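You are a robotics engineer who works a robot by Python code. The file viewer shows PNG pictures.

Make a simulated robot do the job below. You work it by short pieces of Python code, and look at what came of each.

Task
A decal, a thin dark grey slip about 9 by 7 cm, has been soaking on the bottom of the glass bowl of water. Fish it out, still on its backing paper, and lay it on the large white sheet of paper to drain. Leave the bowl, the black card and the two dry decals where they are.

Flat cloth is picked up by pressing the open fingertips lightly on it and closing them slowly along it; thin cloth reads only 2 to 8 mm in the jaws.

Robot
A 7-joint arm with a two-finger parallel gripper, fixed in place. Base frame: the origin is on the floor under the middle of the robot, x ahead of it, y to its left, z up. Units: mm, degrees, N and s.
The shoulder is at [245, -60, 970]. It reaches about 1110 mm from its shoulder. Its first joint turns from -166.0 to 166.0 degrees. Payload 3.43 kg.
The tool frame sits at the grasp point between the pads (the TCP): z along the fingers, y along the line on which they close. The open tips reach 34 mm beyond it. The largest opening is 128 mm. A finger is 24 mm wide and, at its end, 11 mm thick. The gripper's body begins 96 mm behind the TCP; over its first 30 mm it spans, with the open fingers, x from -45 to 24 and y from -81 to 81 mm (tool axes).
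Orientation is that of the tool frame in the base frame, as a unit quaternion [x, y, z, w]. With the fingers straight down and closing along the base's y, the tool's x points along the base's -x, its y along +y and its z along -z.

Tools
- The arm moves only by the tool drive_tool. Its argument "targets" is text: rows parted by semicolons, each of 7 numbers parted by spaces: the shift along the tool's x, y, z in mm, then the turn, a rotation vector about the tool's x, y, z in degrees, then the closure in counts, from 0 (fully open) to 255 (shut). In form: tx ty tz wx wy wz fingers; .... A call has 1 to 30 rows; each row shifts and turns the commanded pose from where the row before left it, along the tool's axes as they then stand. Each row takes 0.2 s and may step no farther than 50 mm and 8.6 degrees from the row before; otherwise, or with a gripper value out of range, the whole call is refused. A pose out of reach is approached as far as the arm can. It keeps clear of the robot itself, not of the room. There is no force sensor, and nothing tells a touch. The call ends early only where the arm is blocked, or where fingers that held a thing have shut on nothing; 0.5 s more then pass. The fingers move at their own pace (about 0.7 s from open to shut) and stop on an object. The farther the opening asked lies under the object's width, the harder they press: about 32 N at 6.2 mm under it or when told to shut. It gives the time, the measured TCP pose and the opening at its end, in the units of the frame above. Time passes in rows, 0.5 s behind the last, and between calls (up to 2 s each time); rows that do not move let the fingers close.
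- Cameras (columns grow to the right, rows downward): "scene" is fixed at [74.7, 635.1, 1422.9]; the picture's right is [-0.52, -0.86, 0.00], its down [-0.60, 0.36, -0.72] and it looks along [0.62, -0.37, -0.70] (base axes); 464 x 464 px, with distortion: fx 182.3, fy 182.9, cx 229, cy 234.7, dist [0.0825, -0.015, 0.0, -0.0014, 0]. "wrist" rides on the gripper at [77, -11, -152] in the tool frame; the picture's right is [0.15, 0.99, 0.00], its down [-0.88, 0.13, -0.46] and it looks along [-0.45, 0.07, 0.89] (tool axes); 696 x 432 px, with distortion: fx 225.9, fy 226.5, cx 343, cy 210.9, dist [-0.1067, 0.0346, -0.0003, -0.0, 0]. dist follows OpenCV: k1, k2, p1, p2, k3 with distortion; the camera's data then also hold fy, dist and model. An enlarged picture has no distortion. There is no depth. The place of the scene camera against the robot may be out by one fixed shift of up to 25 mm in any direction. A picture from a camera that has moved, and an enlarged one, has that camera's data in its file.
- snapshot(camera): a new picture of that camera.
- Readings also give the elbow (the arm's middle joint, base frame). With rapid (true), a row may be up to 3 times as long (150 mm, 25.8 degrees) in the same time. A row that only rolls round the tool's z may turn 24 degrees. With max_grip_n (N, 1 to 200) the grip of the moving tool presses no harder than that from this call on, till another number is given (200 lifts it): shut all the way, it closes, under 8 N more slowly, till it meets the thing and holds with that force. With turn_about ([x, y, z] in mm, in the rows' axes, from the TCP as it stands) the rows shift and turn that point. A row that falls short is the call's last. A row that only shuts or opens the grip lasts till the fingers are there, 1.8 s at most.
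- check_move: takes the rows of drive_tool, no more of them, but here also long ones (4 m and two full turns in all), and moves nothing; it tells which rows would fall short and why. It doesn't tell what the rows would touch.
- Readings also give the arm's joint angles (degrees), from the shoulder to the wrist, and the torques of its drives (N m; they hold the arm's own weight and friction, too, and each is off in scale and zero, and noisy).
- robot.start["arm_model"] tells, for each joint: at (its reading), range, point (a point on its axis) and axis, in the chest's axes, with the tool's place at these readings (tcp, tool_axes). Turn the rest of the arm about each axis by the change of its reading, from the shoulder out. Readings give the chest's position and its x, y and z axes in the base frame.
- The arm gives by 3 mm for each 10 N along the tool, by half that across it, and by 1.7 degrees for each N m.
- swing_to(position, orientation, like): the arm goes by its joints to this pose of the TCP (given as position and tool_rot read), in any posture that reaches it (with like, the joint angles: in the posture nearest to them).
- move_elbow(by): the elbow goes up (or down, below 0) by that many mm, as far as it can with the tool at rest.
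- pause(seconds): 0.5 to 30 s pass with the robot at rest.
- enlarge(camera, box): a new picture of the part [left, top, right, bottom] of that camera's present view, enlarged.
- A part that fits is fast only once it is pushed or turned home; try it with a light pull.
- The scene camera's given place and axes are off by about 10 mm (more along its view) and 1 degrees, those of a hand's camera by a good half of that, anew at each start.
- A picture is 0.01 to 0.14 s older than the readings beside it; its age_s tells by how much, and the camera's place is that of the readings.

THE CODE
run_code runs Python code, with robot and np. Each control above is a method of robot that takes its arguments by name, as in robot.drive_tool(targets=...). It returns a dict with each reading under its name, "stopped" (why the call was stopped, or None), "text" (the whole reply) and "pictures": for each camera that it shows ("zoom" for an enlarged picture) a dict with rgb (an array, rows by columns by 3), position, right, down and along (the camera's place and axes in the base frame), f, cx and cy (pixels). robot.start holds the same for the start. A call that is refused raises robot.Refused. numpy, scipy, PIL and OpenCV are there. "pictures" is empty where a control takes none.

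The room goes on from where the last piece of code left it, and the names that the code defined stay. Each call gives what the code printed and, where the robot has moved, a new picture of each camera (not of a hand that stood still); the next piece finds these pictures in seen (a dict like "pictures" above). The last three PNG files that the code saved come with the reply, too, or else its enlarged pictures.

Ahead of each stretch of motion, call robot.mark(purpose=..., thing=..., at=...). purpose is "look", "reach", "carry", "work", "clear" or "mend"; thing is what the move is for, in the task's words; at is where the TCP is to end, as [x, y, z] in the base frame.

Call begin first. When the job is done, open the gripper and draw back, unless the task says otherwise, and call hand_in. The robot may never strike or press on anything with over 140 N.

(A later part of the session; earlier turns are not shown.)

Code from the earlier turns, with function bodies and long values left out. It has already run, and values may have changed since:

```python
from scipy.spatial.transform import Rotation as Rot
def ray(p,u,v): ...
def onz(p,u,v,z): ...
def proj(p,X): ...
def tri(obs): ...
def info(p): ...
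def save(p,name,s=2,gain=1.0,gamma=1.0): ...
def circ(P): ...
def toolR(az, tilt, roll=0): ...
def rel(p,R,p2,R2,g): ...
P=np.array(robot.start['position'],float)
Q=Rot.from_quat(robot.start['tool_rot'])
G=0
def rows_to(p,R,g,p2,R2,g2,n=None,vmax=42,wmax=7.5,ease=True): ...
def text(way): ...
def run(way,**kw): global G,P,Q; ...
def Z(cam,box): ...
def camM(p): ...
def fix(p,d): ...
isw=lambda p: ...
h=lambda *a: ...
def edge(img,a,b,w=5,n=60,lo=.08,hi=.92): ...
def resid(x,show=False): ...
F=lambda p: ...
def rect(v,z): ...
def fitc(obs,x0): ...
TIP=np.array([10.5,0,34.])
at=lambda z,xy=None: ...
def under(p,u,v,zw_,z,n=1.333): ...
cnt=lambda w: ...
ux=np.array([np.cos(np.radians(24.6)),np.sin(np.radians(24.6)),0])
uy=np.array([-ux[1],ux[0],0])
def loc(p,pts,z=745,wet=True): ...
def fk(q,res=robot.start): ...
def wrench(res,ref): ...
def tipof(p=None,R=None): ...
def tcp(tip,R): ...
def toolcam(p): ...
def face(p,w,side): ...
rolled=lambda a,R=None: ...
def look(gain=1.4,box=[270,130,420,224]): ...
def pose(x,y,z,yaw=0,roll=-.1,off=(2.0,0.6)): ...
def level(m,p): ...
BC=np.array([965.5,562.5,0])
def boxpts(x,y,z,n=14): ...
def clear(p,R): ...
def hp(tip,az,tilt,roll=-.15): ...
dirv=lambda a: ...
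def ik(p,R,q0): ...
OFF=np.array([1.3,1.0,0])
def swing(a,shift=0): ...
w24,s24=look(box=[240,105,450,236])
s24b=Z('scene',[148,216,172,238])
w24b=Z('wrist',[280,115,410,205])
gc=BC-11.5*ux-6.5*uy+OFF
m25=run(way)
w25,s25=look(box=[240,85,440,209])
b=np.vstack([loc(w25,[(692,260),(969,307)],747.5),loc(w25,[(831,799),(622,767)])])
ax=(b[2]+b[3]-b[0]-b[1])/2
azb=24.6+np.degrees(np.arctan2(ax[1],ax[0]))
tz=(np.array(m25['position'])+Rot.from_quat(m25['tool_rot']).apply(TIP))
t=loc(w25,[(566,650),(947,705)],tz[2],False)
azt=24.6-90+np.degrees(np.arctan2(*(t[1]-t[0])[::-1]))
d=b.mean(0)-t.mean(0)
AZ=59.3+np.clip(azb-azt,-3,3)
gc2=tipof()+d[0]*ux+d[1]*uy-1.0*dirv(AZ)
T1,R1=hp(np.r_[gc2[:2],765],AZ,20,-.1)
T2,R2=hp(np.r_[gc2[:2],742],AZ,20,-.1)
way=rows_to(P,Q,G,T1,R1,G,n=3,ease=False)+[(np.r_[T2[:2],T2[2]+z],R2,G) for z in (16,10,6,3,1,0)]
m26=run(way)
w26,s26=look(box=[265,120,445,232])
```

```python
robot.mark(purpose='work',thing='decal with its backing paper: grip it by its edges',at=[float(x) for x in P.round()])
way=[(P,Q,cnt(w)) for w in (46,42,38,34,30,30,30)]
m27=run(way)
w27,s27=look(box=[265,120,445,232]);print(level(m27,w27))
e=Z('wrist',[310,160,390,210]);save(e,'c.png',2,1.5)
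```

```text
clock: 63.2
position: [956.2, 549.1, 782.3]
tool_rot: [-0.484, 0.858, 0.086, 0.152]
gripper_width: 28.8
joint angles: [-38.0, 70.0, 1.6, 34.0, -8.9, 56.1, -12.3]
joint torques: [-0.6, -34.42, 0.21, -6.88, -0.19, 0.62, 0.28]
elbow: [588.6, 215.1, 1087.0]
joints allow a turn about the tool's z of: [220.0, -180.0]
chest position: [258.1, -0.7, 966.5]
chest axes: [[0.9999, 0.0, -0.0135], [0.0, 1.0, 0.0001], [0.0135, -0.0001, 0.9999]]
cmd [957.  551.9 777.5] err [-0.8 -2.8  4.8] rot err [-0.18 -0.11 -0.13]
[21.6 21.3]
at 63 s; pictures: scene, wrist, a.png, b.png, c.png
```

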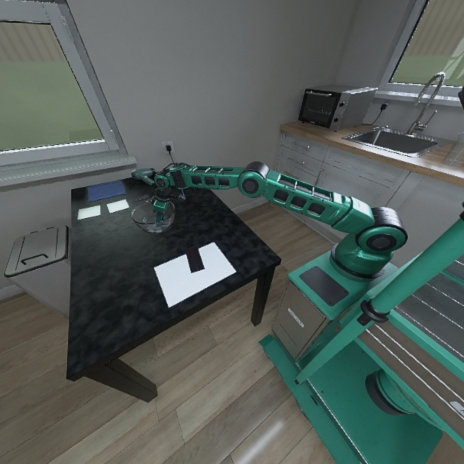

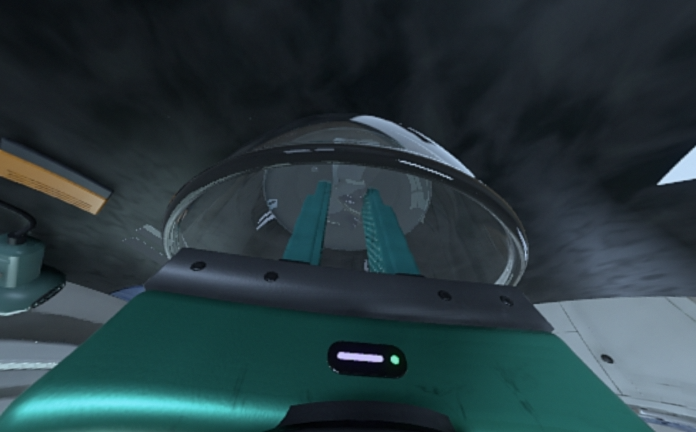

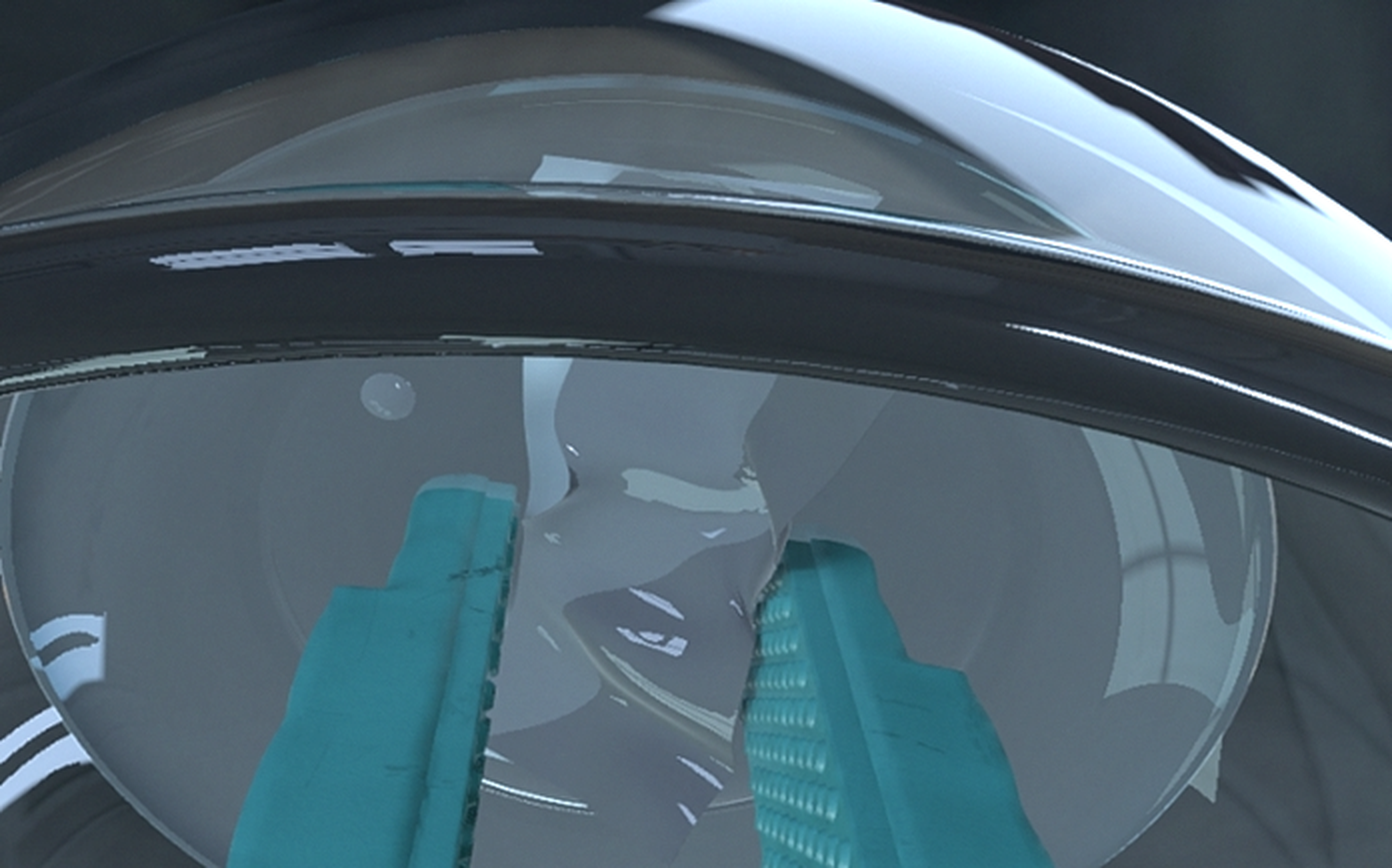

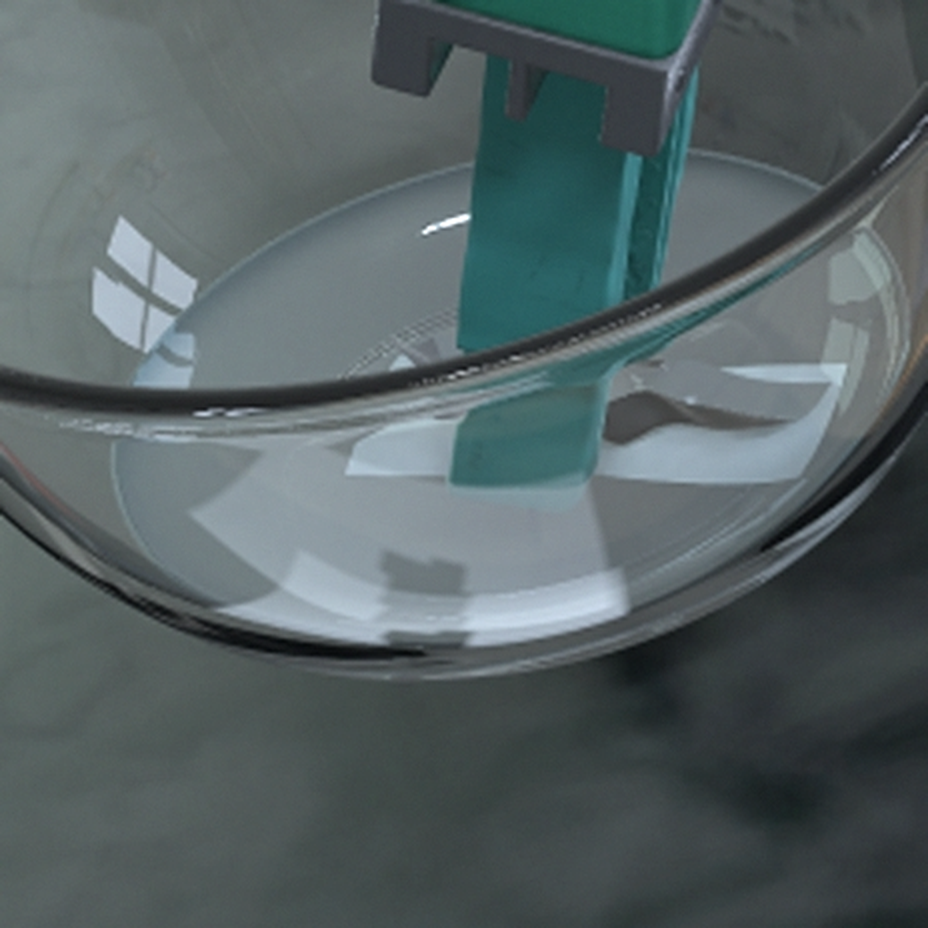

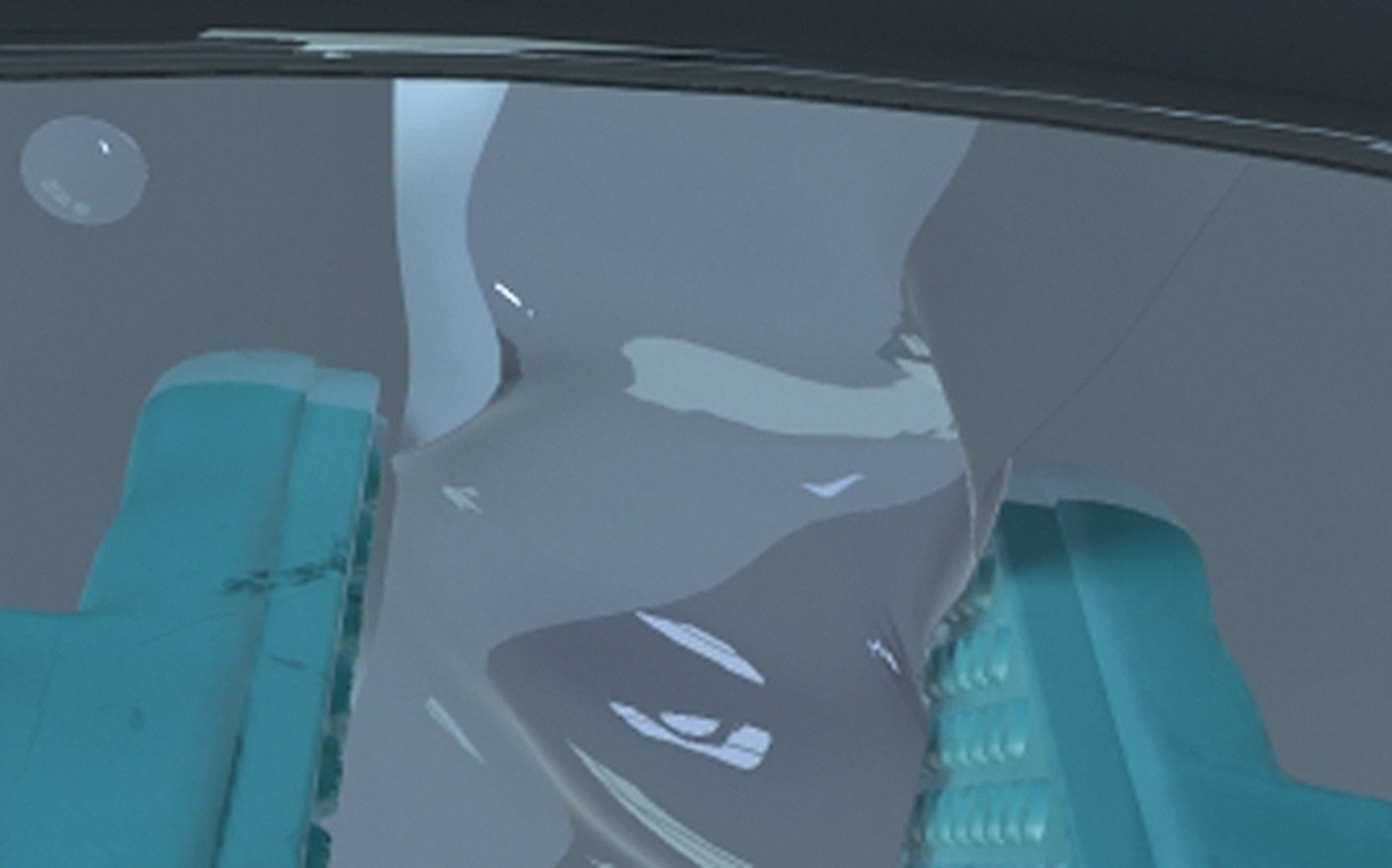

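```python
T=P+[0,0,30]+3*dirv(AZ)
robot.mark(purpose='carry',thing='decal on its backing paper',at=[float(x) for x in T.round()])
way=[(P+[0,0,z]+3*dirv(AZ)*max(0,z-8)/22,Q,G) for z in (1.5,3.5,6,9,13,18,23,27.5,30)]
m28=run(way)
w28,s28=look(box=[250,130,450,254],gain=1.6)
```

```text
clock: 65.5
position: [956.6, 552.7, 807.7]
tool_rot: [-0.482, 0.86, 0.083, 0.147]
gripper_width: 30.3
joint angles: [-38.2, 71.0, 2.4, 28.1, -8.2, 61.8, -12.2]
joint torques: [-0.23, -42.53, 0.57, -12.12, -0.27, -0.6, 0.18]
elbow: [591.2, 215.9, 1078.3]
joints allow a turn about the tool's z of: [210.0, -170.0]
chest position: [258.4, -0.6, 966.4]
chest axes: [[0.9999, 0.0, -0.0138], [0.0, 1.0, -0.0001], [0.0138, 0.0001, 0.9999]]
cmd [958.6 554.5 807.5] err [-2.  -1.8  0.2] rot err [-0.11  0.57  0.17]
at 66 s; pictures: scene, wrist, a.png, b.png
```

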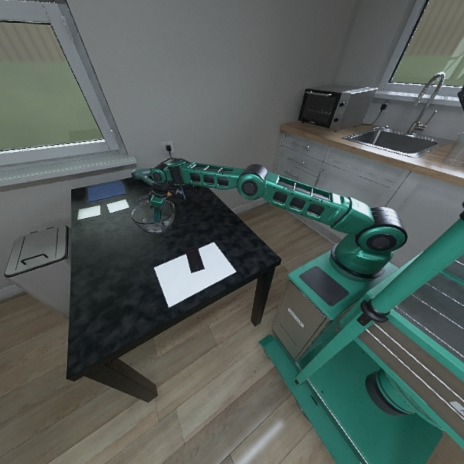

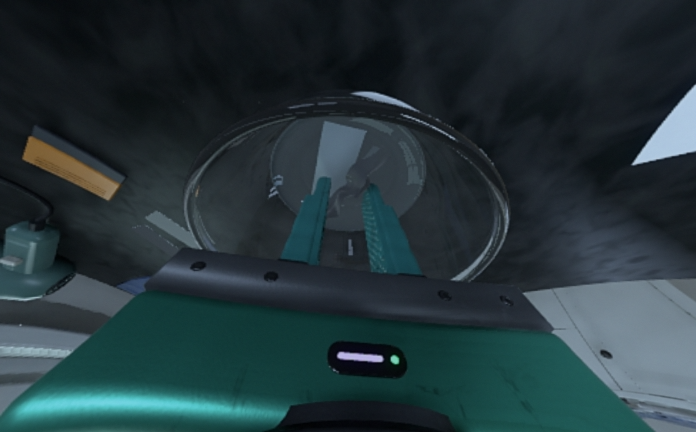

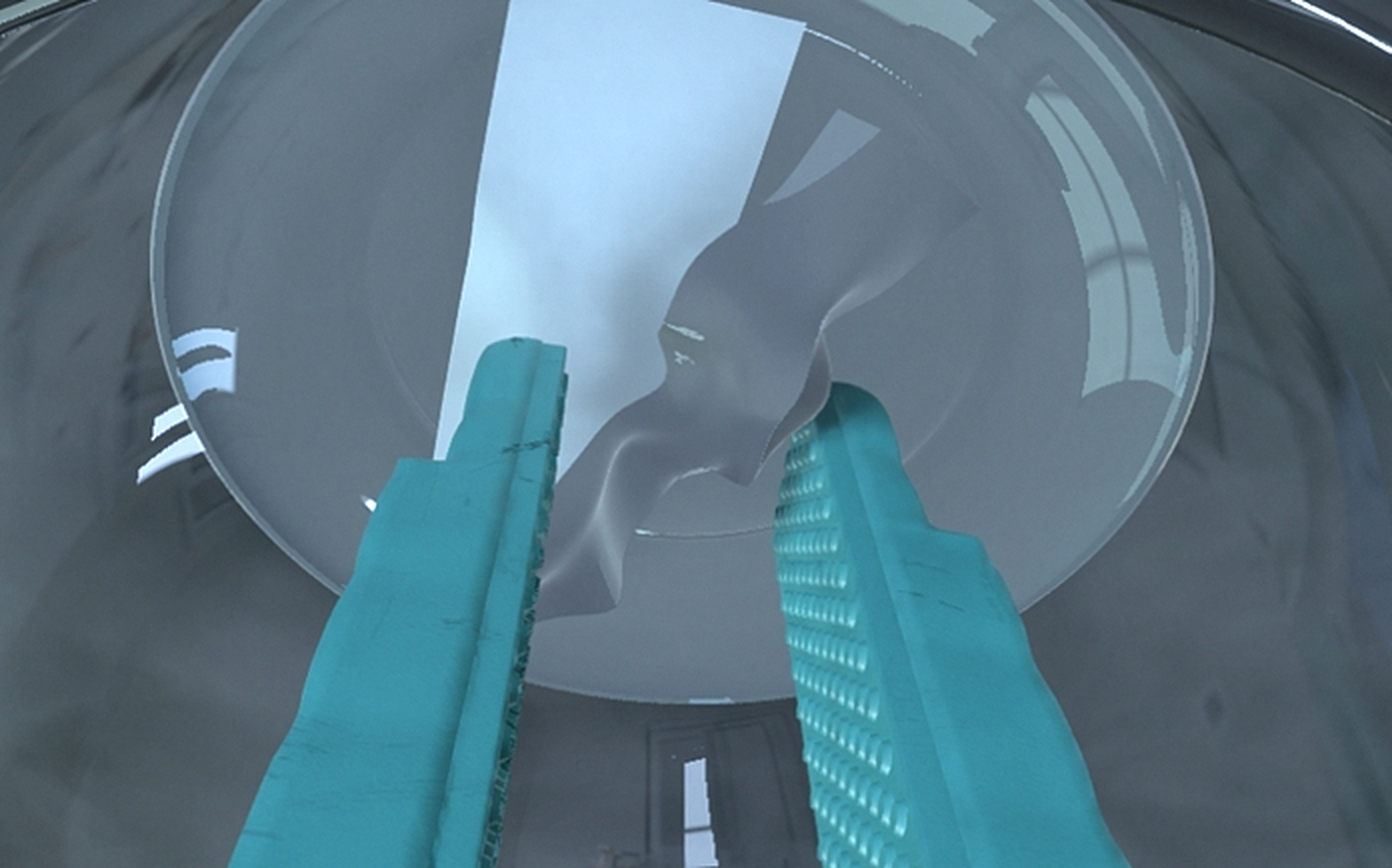

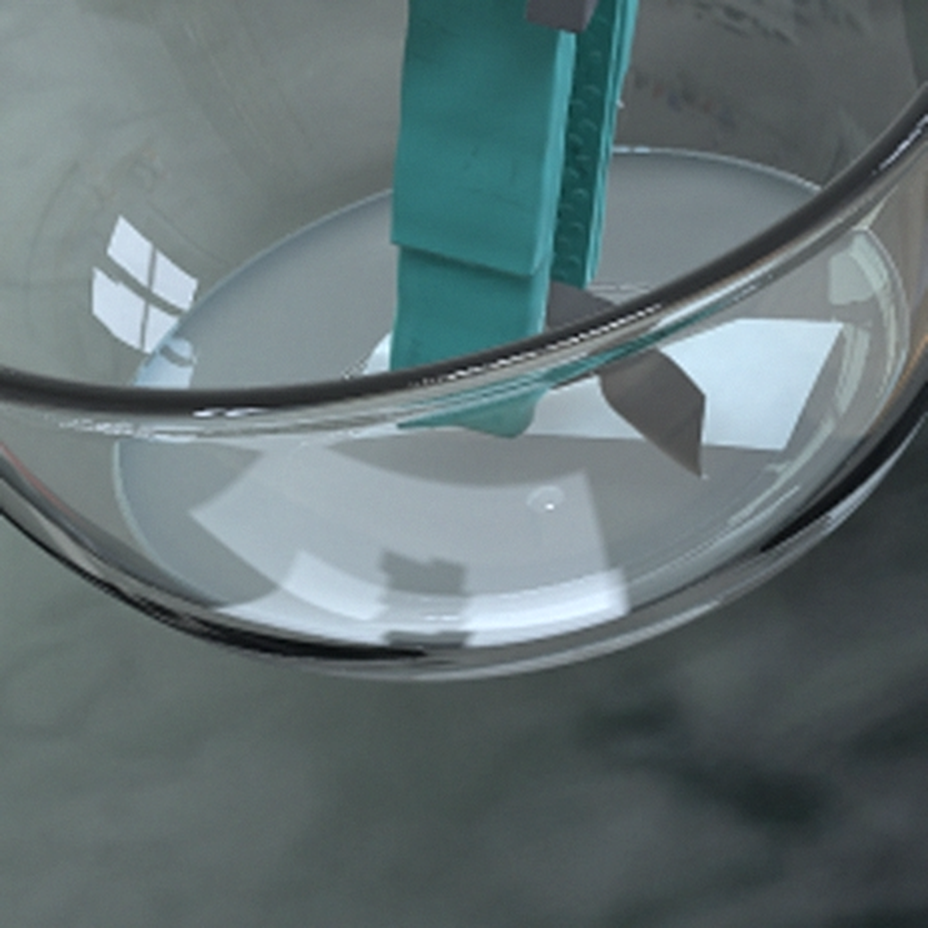

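```python
w28,s28=look(box=[240,105,460,242],gain=1.7)
e=Z('wrist',[305,140,415,208]);save(e,'c.png',2,2.0)
```

```text
at 66 s; pictures: a.png, b.png, c.png
```

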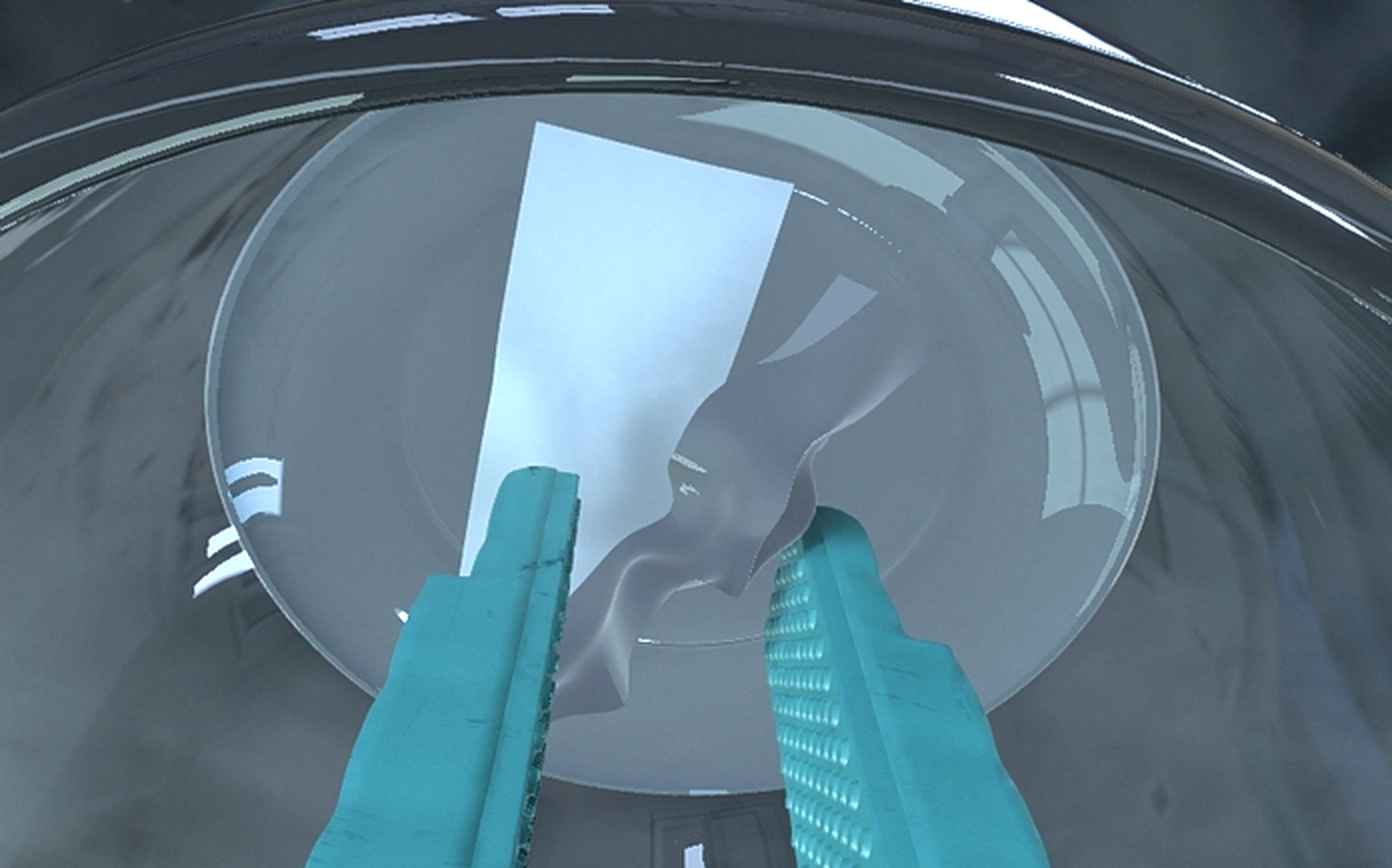

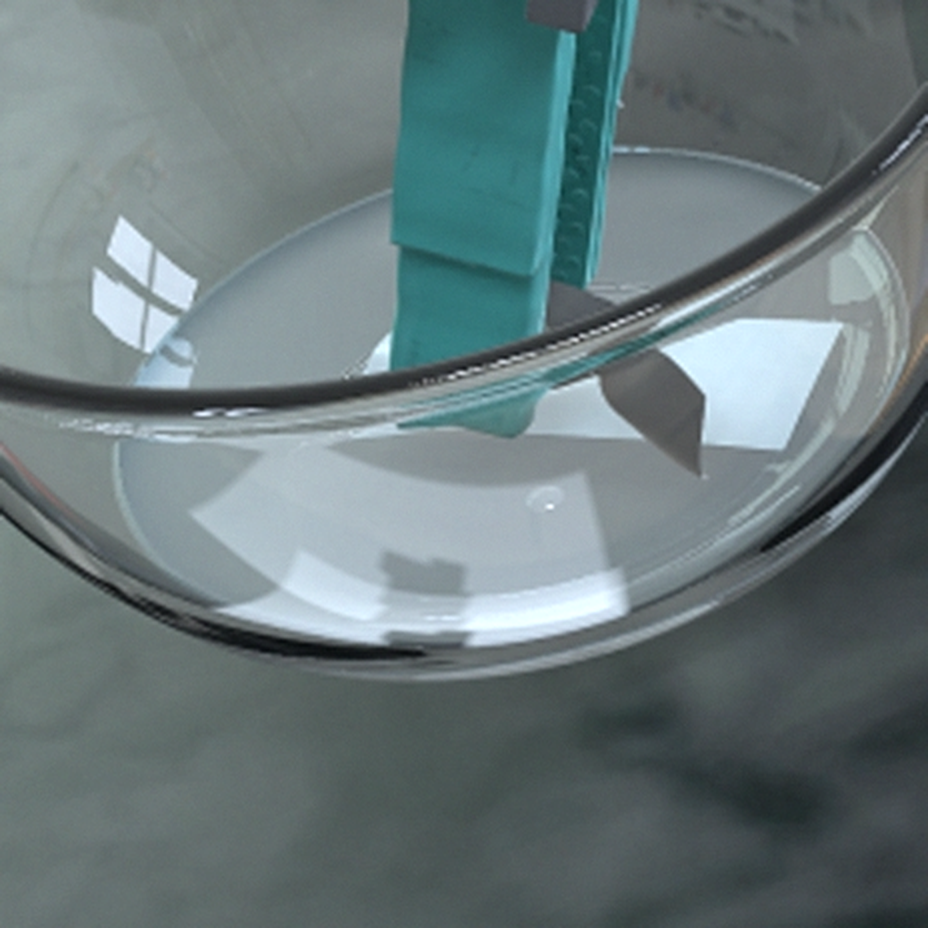

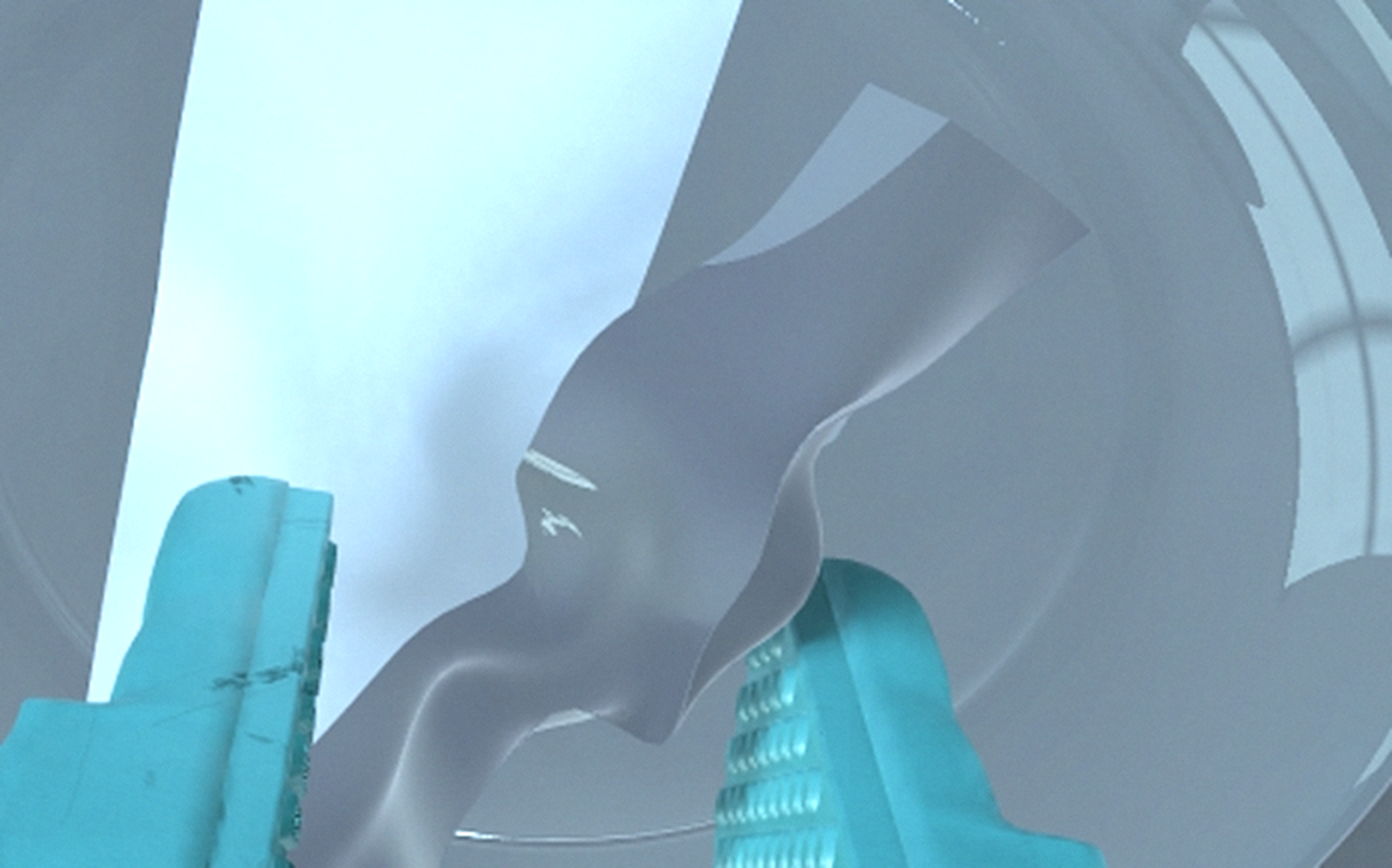

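```python
w28c=e
fx_=dirv(AZ);fy_=dirv(AZ+90)
tz=(np.array(m28['position'])+Rot.from_quat(m28['tool_rot']).apply(TIP));print(tz)
def H(X,o=None):
    X=np.atleast_2d(X);D=X-BC;return np.c_[D@fx_,D@fy_,X[:,2]].round(1)
def UW(p,pts,z=745): return np.array([under(F(p),*h(*a),758,z) for a in pts])
def AIR(p,pts,z): return np.array([onz(F(p),*h(*a),z) for a in pts])
print('tip',H(tz))
print('backing',H(UW(w28,[(537,121),(794,185),(493,380),(463,572),(727,380)])))
print('waterline',H(AIR(w28c,[(948,120),(705,263)],758)))
for z in (756,752,748): print('nl',H(UW(w28c,[(869,83)],z)),H(UW(s28,[(704,479)],z)))
for a,b in [((1090,231),(705,398)),((1090,231),(702,477)),((948,120),(702,475)),((830,420),(658,349)),((705,263),(610,405))]:
    X,r_=tri([(F(w28c),*h(*a)),(F(s28),*h(*b))]);print(a,b,H(X),np.round(r_,1))
e=Z('scene',[150,214,170,232]);save(e,'a.png',2,1.7);s28c=e
e=Z('wrist',[300,165,400,227]);save(e,'b.png',2,2.0);w28d=e
```

```text
[957.3040169  553.92269702 772.14357481]
tip [[-11.6   2.5 772.1]]
backing [[-54.3 -24.5 745. ]
 [-50.8  11.5 745. ]
 [-12.2 -28.4 745. ]
 [ 28.7 -31.6 745. ]
 [-18.2   7.8 745. ]]
waterline [[-41.6  25.2 758. ]
 [-27.9  11.1 758. ]]
nl [[-42.7  19.6 756. ]] [[-41.1  24.5 756. ]]
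nl [[-41.2  20.1 752. ]] [[-39.8  21.9 752. ]]
nl [[-39.6  20.5 748. ]] [[-38.6  19.2 748. ]]
(1090, 231) (705, 398) [[-48.9  30.5 781.5]] [0.1 0.1]
(1090, 231) (702, 477) [[-43.3  34.2 767.2]] [2.6 2.6]
(948, 120) (702, 475) [[-41.5  25.2 758.3]] [0.3 0.3]
(830, 420) (658, 349) [[-36.   17.7 783.4]] [1.6 1.6]
(705, 263) (610, 405) [[-24.9  10.9 760.9]] [4. 4.]
at 66 s; pictures: a.png, b.png
```

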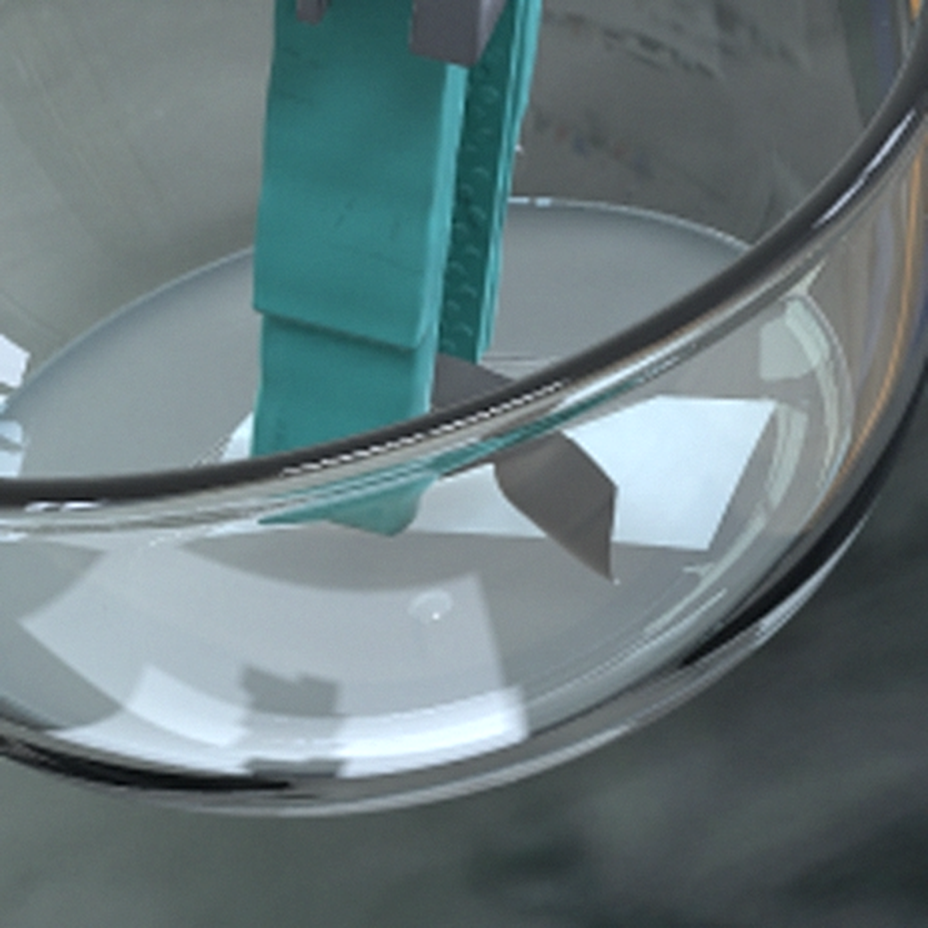

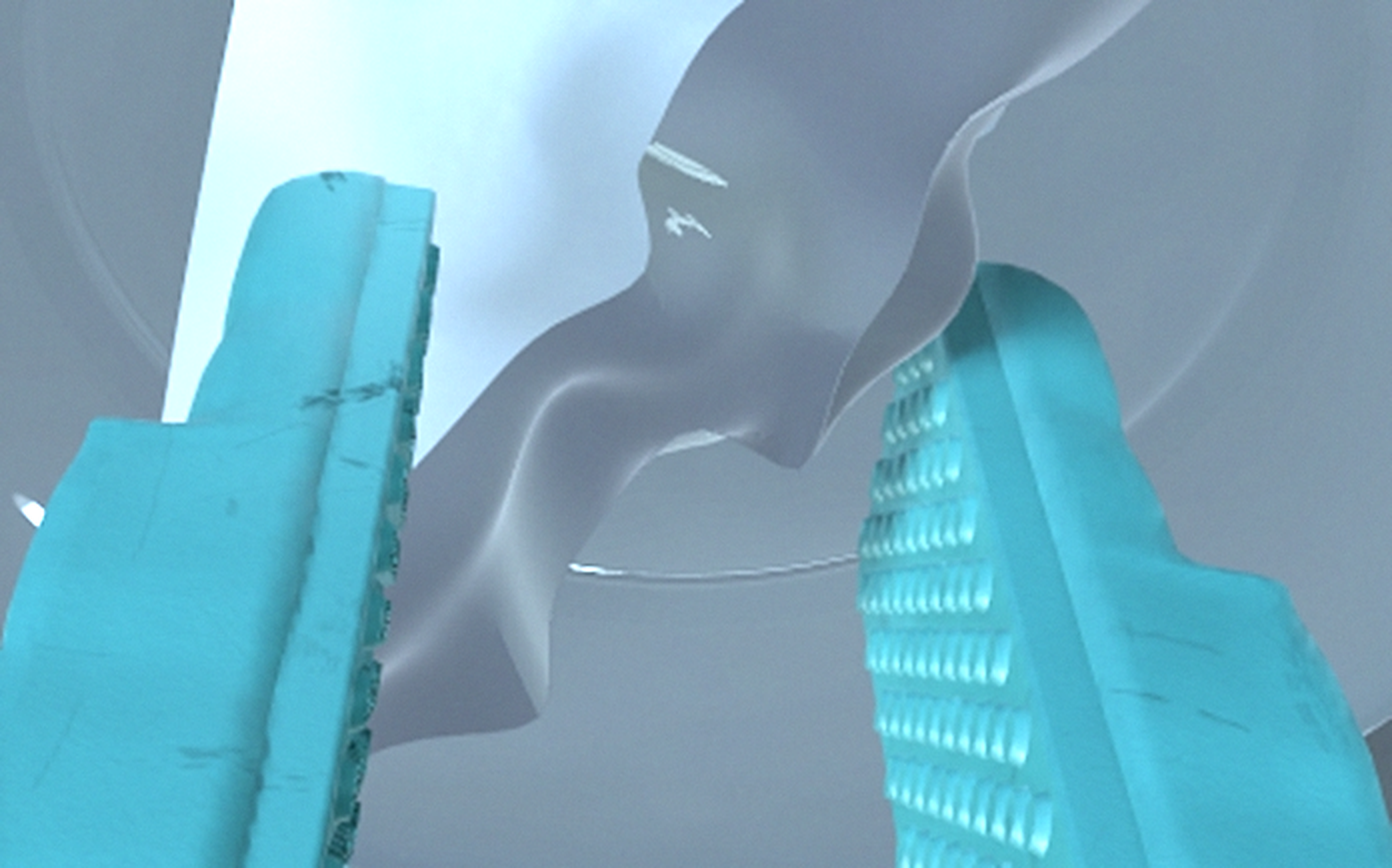

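```python
T=P-12*fy_
robot.mark(purpose='mend',thing='decal: lay it back on its backing paper',at=[float(x) for x in T.round()])
ws=[26,22,18,14,14,14]
way=[(p,R,cnt(w)) for (p,R,g),w in zip(rows_to(P,Q,G,T,Q,G,n=6),ws)]
m29=run(way)
w29,s29=look(box=[250,115,450,239],gain=1.7)
```

```text
clock: 68.5
position: [966.7, 545.5, 805.8]
tool_rot: [-0.485, 0.858, 0.084, 0.146]
gripper_width: 14.6
joint angles: [-37.3, 72.6, 4.8, 24.8, -4.3, 63.8, -16.9]
joint torques: [-0.76, -42.9, 0.33, -11.93, -0.29, -0.61, 0.27]
elbow: [598.3, 212.0, 1068.9]
joints allow a turn about the tool's z of: [200.0, -160.0]
chest position: [258.4, -0.6, 966.4]
chest axes: [[0.9999, 0.0, -0.0138], [0.0, 1.0, 0.0], [0.0138, 0.0, 0.9999]]
cmd [968.8 548.2 807.5] err [-2.1 -2.7 -1.7] rot err [-0.33  0.6  -0.21]
at 69 s; pictures: scene, wrist, a.png, b.png
```

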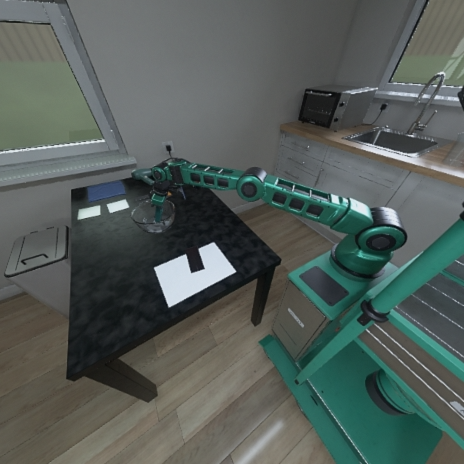

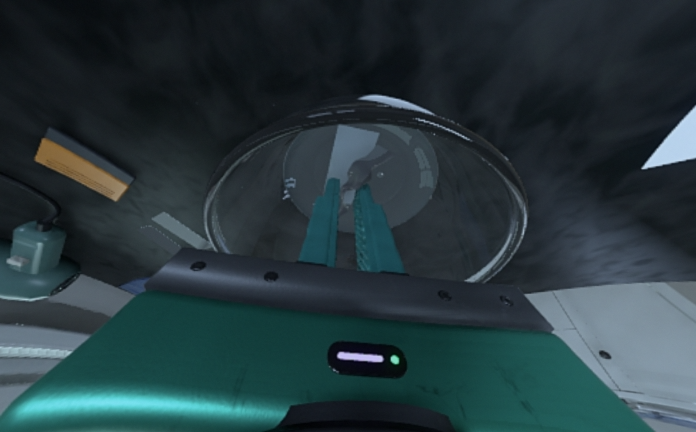

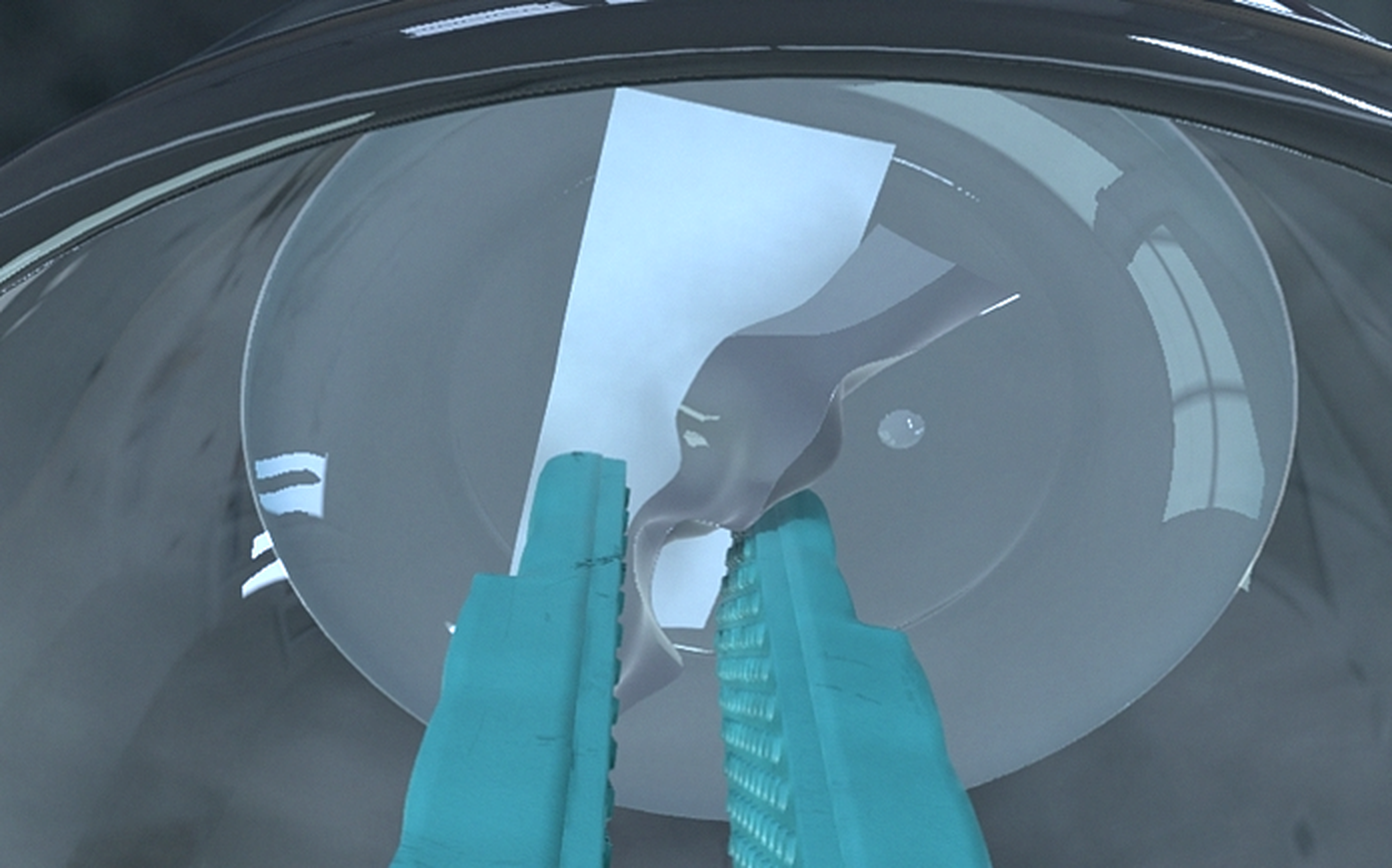

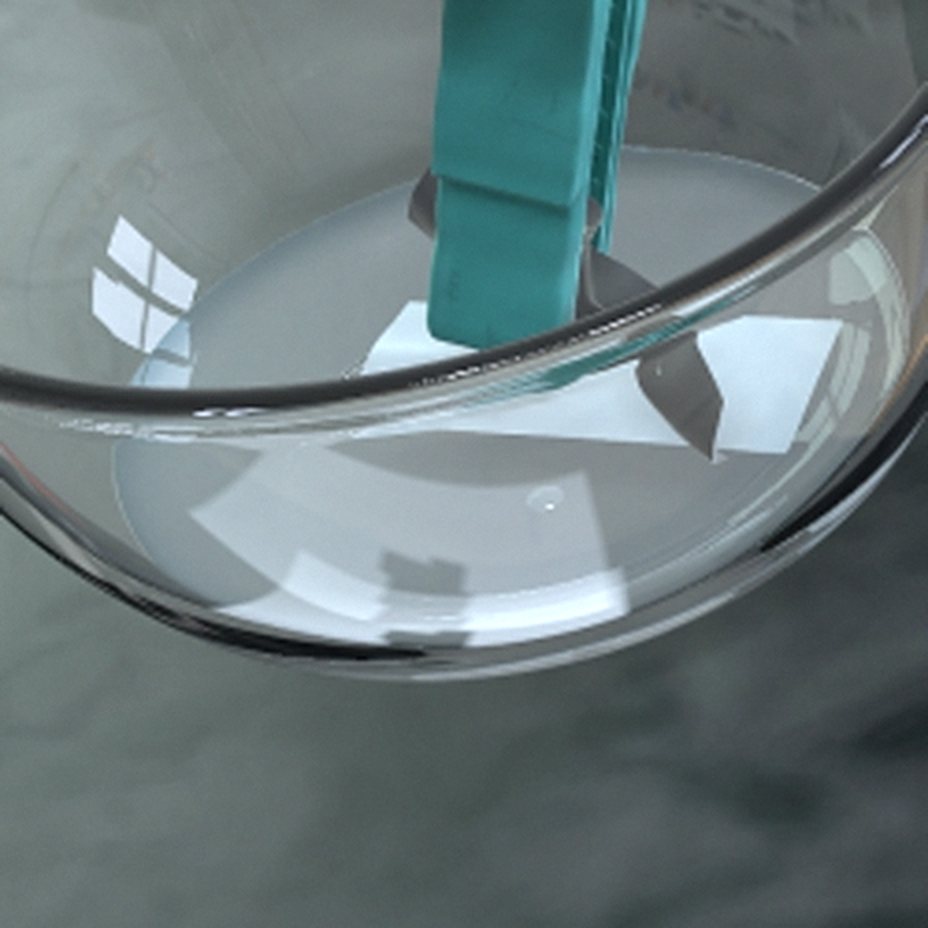

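```python
t0=tipof()
T1=P+[0,0,10]
T2,R2=hp(t0+[0,0,10]-24*fy_-9*fx_,AZ+10,22,-.1)
way=[(P,Q,cnt(10)),(P,Q,cnt(5)),(P,Q,cnt(5))]+rows_to(P,Q,cnt(5),T1,Q,cnt(5),n=3)+rows_to(T1,Q,cnt(5),T2,R2,cnt(5),n=8)
print([clear(p,R) for p,R,g in way],robot.check_move(targets=text(way))['text'],ik(T2,R2,np.array(m29['joint angles'])))
robot.mark(purpose='mend',thing='decal: lay it back on its backing paper',at=[float(x) for x in T2.round()])
m30=run(way)
w30,s30=look(box=[260,105,470,236],gain=1.7)
```

```text
[np.float64(43.8), np.float64(43.8), np.float64(43.8), np.float64(46.4), np.float64(51.2), np.float64(53.8), np.float64(53.7), np.float64(53.4), np.float64(53.1), np.float64(52.7), np.float64(52.3), np.float64(52.0), np.float64(51.7), np.float64(51.6)] every row is in reach (array([-33.,  74.,   8.,  21., -10.,  66., -24.]), np.float64(0.0))
clock: 72.6
position: [984.3, 526.2, 817.4]
tool_rot: [-0.556, 0.811, 0.107, 0.149]
gripper_width: 5.3
joint angles: [-33.6, 74.0, 9.9, 21.2, -5.2, 66.8, -29.0]
joint torques: [-0.27, -42.56, 1.35, -11.44, -0.37, -0.64, 0.29]
elbow: [618.0, 194.5, 1056.4]
joints allow a turn about the tool's z of: [210.0, -140.0]
chest position: [258.4, -0.6, 966.4]
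chest axes: [[0.9999, 0.0, -0.0138], [0.0, 1.0, 0.0], [0.0138, 0.0, 0.9999]]
cmd [984.5 526.8 817.5] err [-0.2 -0.6 -0.1] rot err [-0.61  0.87 -0.05]
at 73 s; pictures: scene, wrist, a.png, b.png
```

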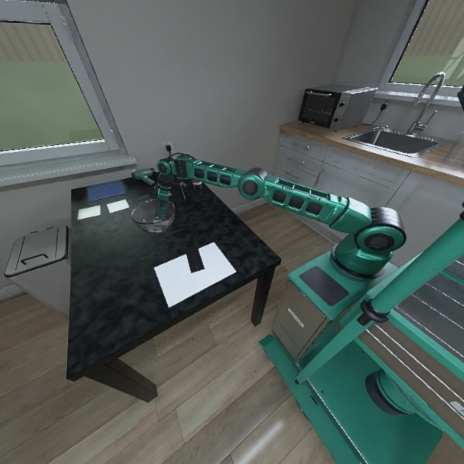

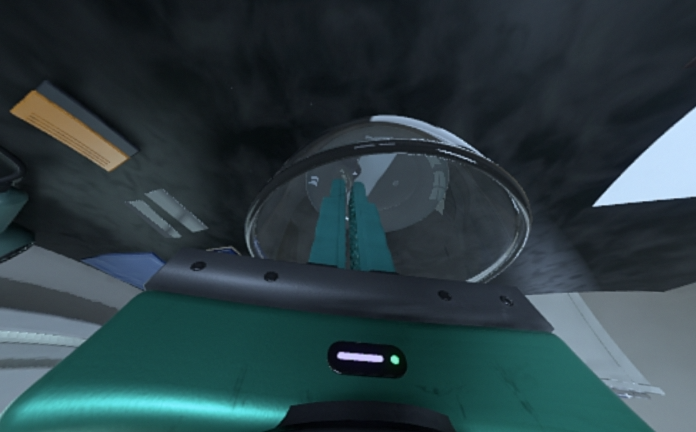

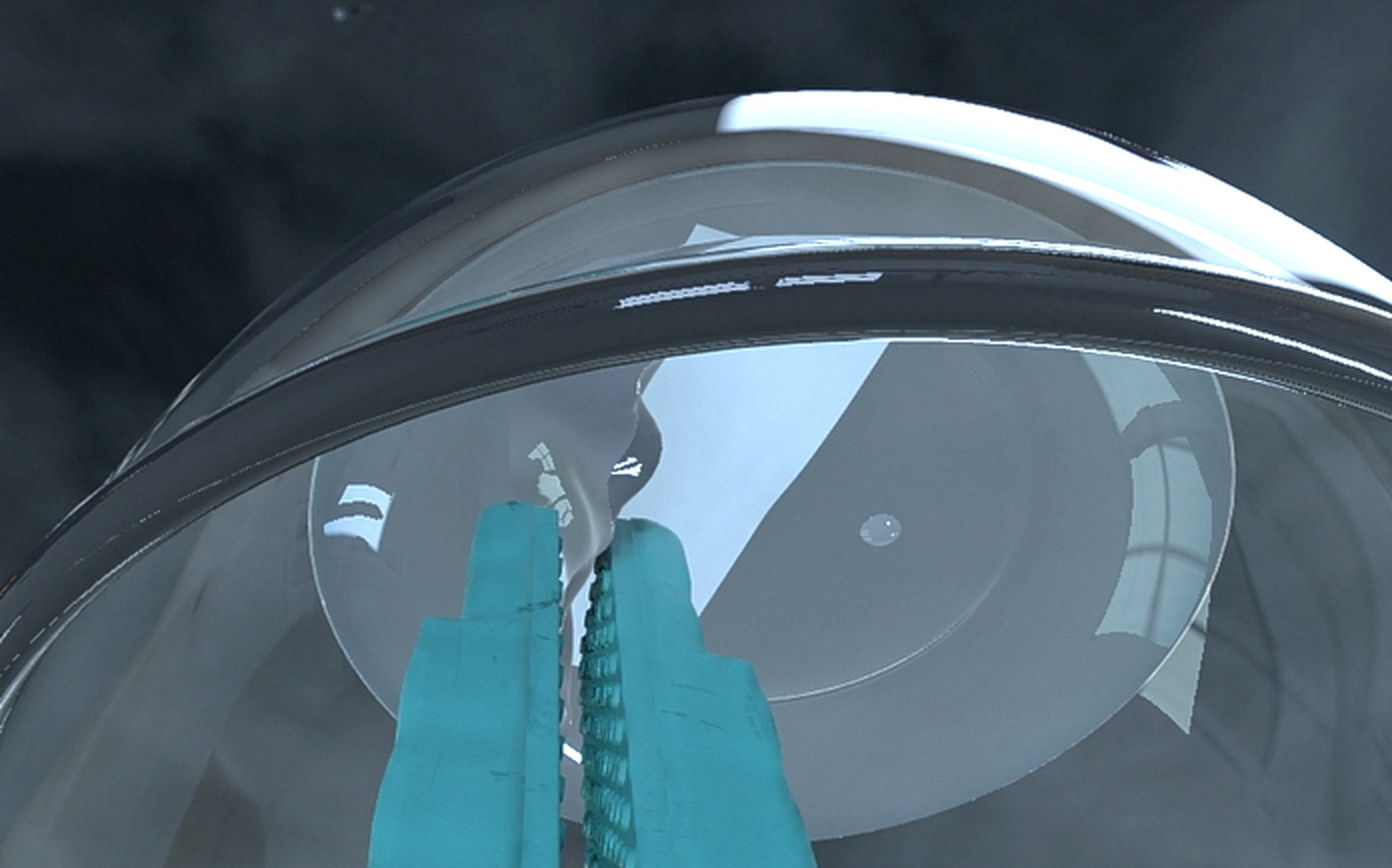

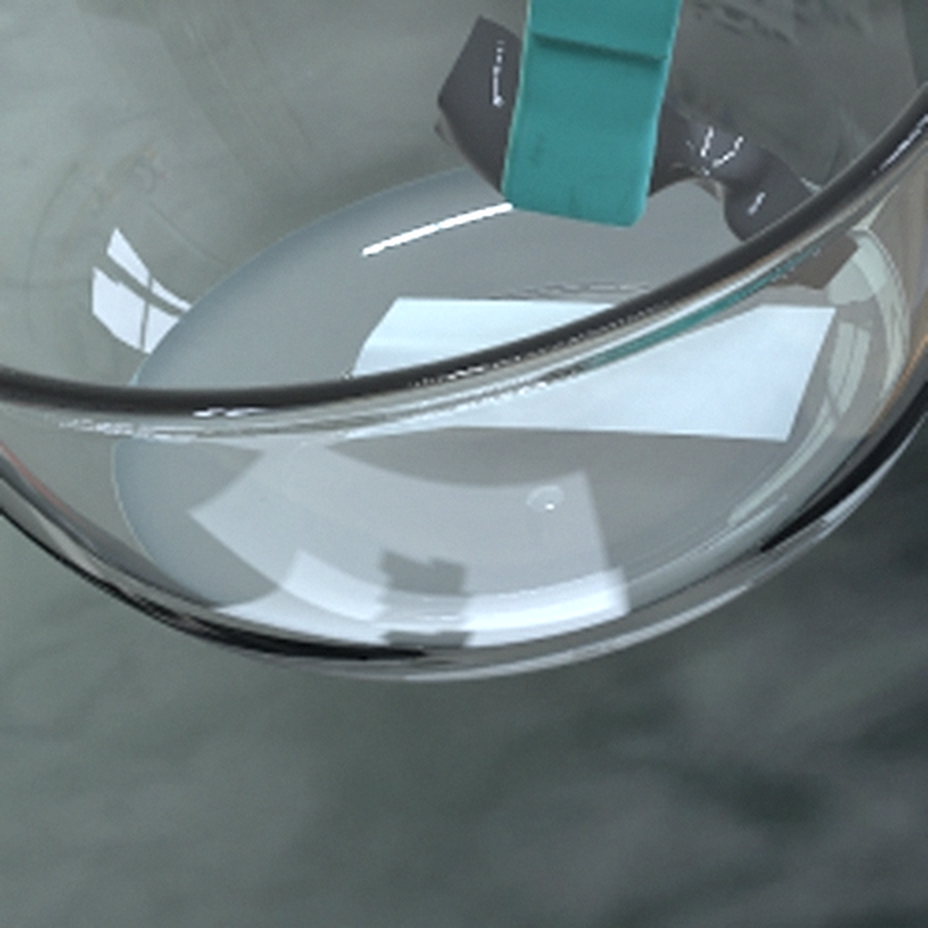

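```python
pm=np.array(m30['position']);Rm_=Rot.from_quat(m30['tool_rot']);print('tip',H(pm+Rm_.apply(TIP)),'cmd',H(tipof()))
bk=H(UW(s30,[(836,310),(785,442),(396,298)]));print('backing scene',bk,'wrist',H(UW(w30,[(696,224),(890,342),(700,620)])))
def onplane(p,uv,p0,n):
    o,w=ray(F(p),*h(*uv));return o+w*((p0-o)@n)/(w@n)
ny=Rm_.apply([0,1,0]);FP=[]
for uv,y in [((483,15),0),((435,128),-5),((505,200),0),((700,180),-7),((745,240),-3),((815,295),3),((740,138),5)]:
    X=onplane(s30,uv,pm+y*ny,ny);FP.append(Rm_.inv().apply(X-pm));print(uv,H(X),FP[-1].round(0))
FP=np.array(FP)
e=Z('scene',[150,205,175,228]);save(e,'a.png',2,1.9)
e=Z('wrist',[310,135,400,191]);save(e,'b.png',2,2.1)
def Hp(x,y,z): return BC+x*fx_+y*fy_+[0,0,z]
for roll,tilt,z in ((-20,16,764),(-20,18,764),(-15,18,760),(-25,15,768),(-30,15,772)):
    p,R=hp(Hp(-13,-25,z),55,tilt,roll);print(roll,tilt,z,clear(p,R),*ik(p,R,np.array(m28['joint angles'])));print(H(p+R.apply(FP)).tolist())
```

```text
tip [[-18.9 -34.2 781.9]] cmd [[-17.7 -34.3 782. ]]
backing scene [[-50.4 -32.  745. ]
 [-50.2   6.8 745. ]
 [ 36.  -35.7 745. ]] wrist [[-49.4 -27.8 745. ]
 [-41.4   6.8 745. ]
 [ 21.7   2.  745. ]]
(483, 15) [[ -1.8 -31.4 821.3]] [-20.  -0.   3.]
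(435, 128) [[ 15.4 -33.2 793.9]] [-25.  -5.  35.]
(505, 200) [[  5.2 -29.8 779.4]] [-11.  -0.  45.]
(700, 180) [[-27.1 -42.8 774. ]] [22. -7. 38.]
(745, 240) [[-33.5 -39.8 761.8]] [32. -3. 47.]
(815, 295) [[-45.6 -35.8 751.4]] [46.  3. 53.]
(740, 138) [[-41.4 -33.3 791.4]] [28.  5. 17.]
-20 16 764 8.3 [-48.  72. -17.  29.   1.  60. -13.] 0.0
[[8.5, -13.5, 799.4], [21.6, -28.8, 774.2], [11.0, -28.1, 759.6], [-23.8, -33.3, 759.9], [-30.7, -33.1, 747.5], [-42.6, -29.9, 736.6], [-33.5, -15.1, 773.0]]
-20 18 764 6.4 [-49.  69. -16.  36.   2.  54. -14.] 0.0
[[7.2, -13.1, 800.1], [21.3, -28.4, 775.3], [11.2, -27.9, 760.4], [-23.6, -33.4, 759.6], [-30.1, -33.3, 746.9], [-41.6, -30.3, 735.7], [-33.9, -15.3, 772.3]]
-15 18 760 12.7 [-46.  70. -11.  33.  -1.  56. -13.] 0.0
[[7.0, -16.3, 797.1], [21.3, -29.4, 771.2], [11.2, -27.5, 756.3], [-23.6, -33.0, 754.8], [-30.0, -31.8, 742.2], [-41.4, -27.8, 731.1], [-34.0, -16.1, 769.0]]
-25 15 768 3.7 [-51.  73. -21.  28.   3.  60. -13.] 0.0
[[9.4, -10.6, 801.8], [21.8, -28.2, 777.7], [10.9, -28.7, 763.4], [-24.0, -33.5, 764.9], [-31.1, -34.3, 752.6], [-43.2, -32.0, 741.8], [-33.3, -14.2, 776.5]]
-30 15 772 1.3 [-54.  73. -25.  31.   6.  58. -14.] 0.0
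[[9.6, -7.7, 804.3], [21.9, -27.4, 781.8], [10.9, -29.1, 767.6], [-24.0, -33.7, 769.7], [-31.2, -35.6, 757.6], [-43.3, -34.3, 746.6], [-33.2, -13.5, 779.7]]
at 73 s; pictures: a.png, b.png
```

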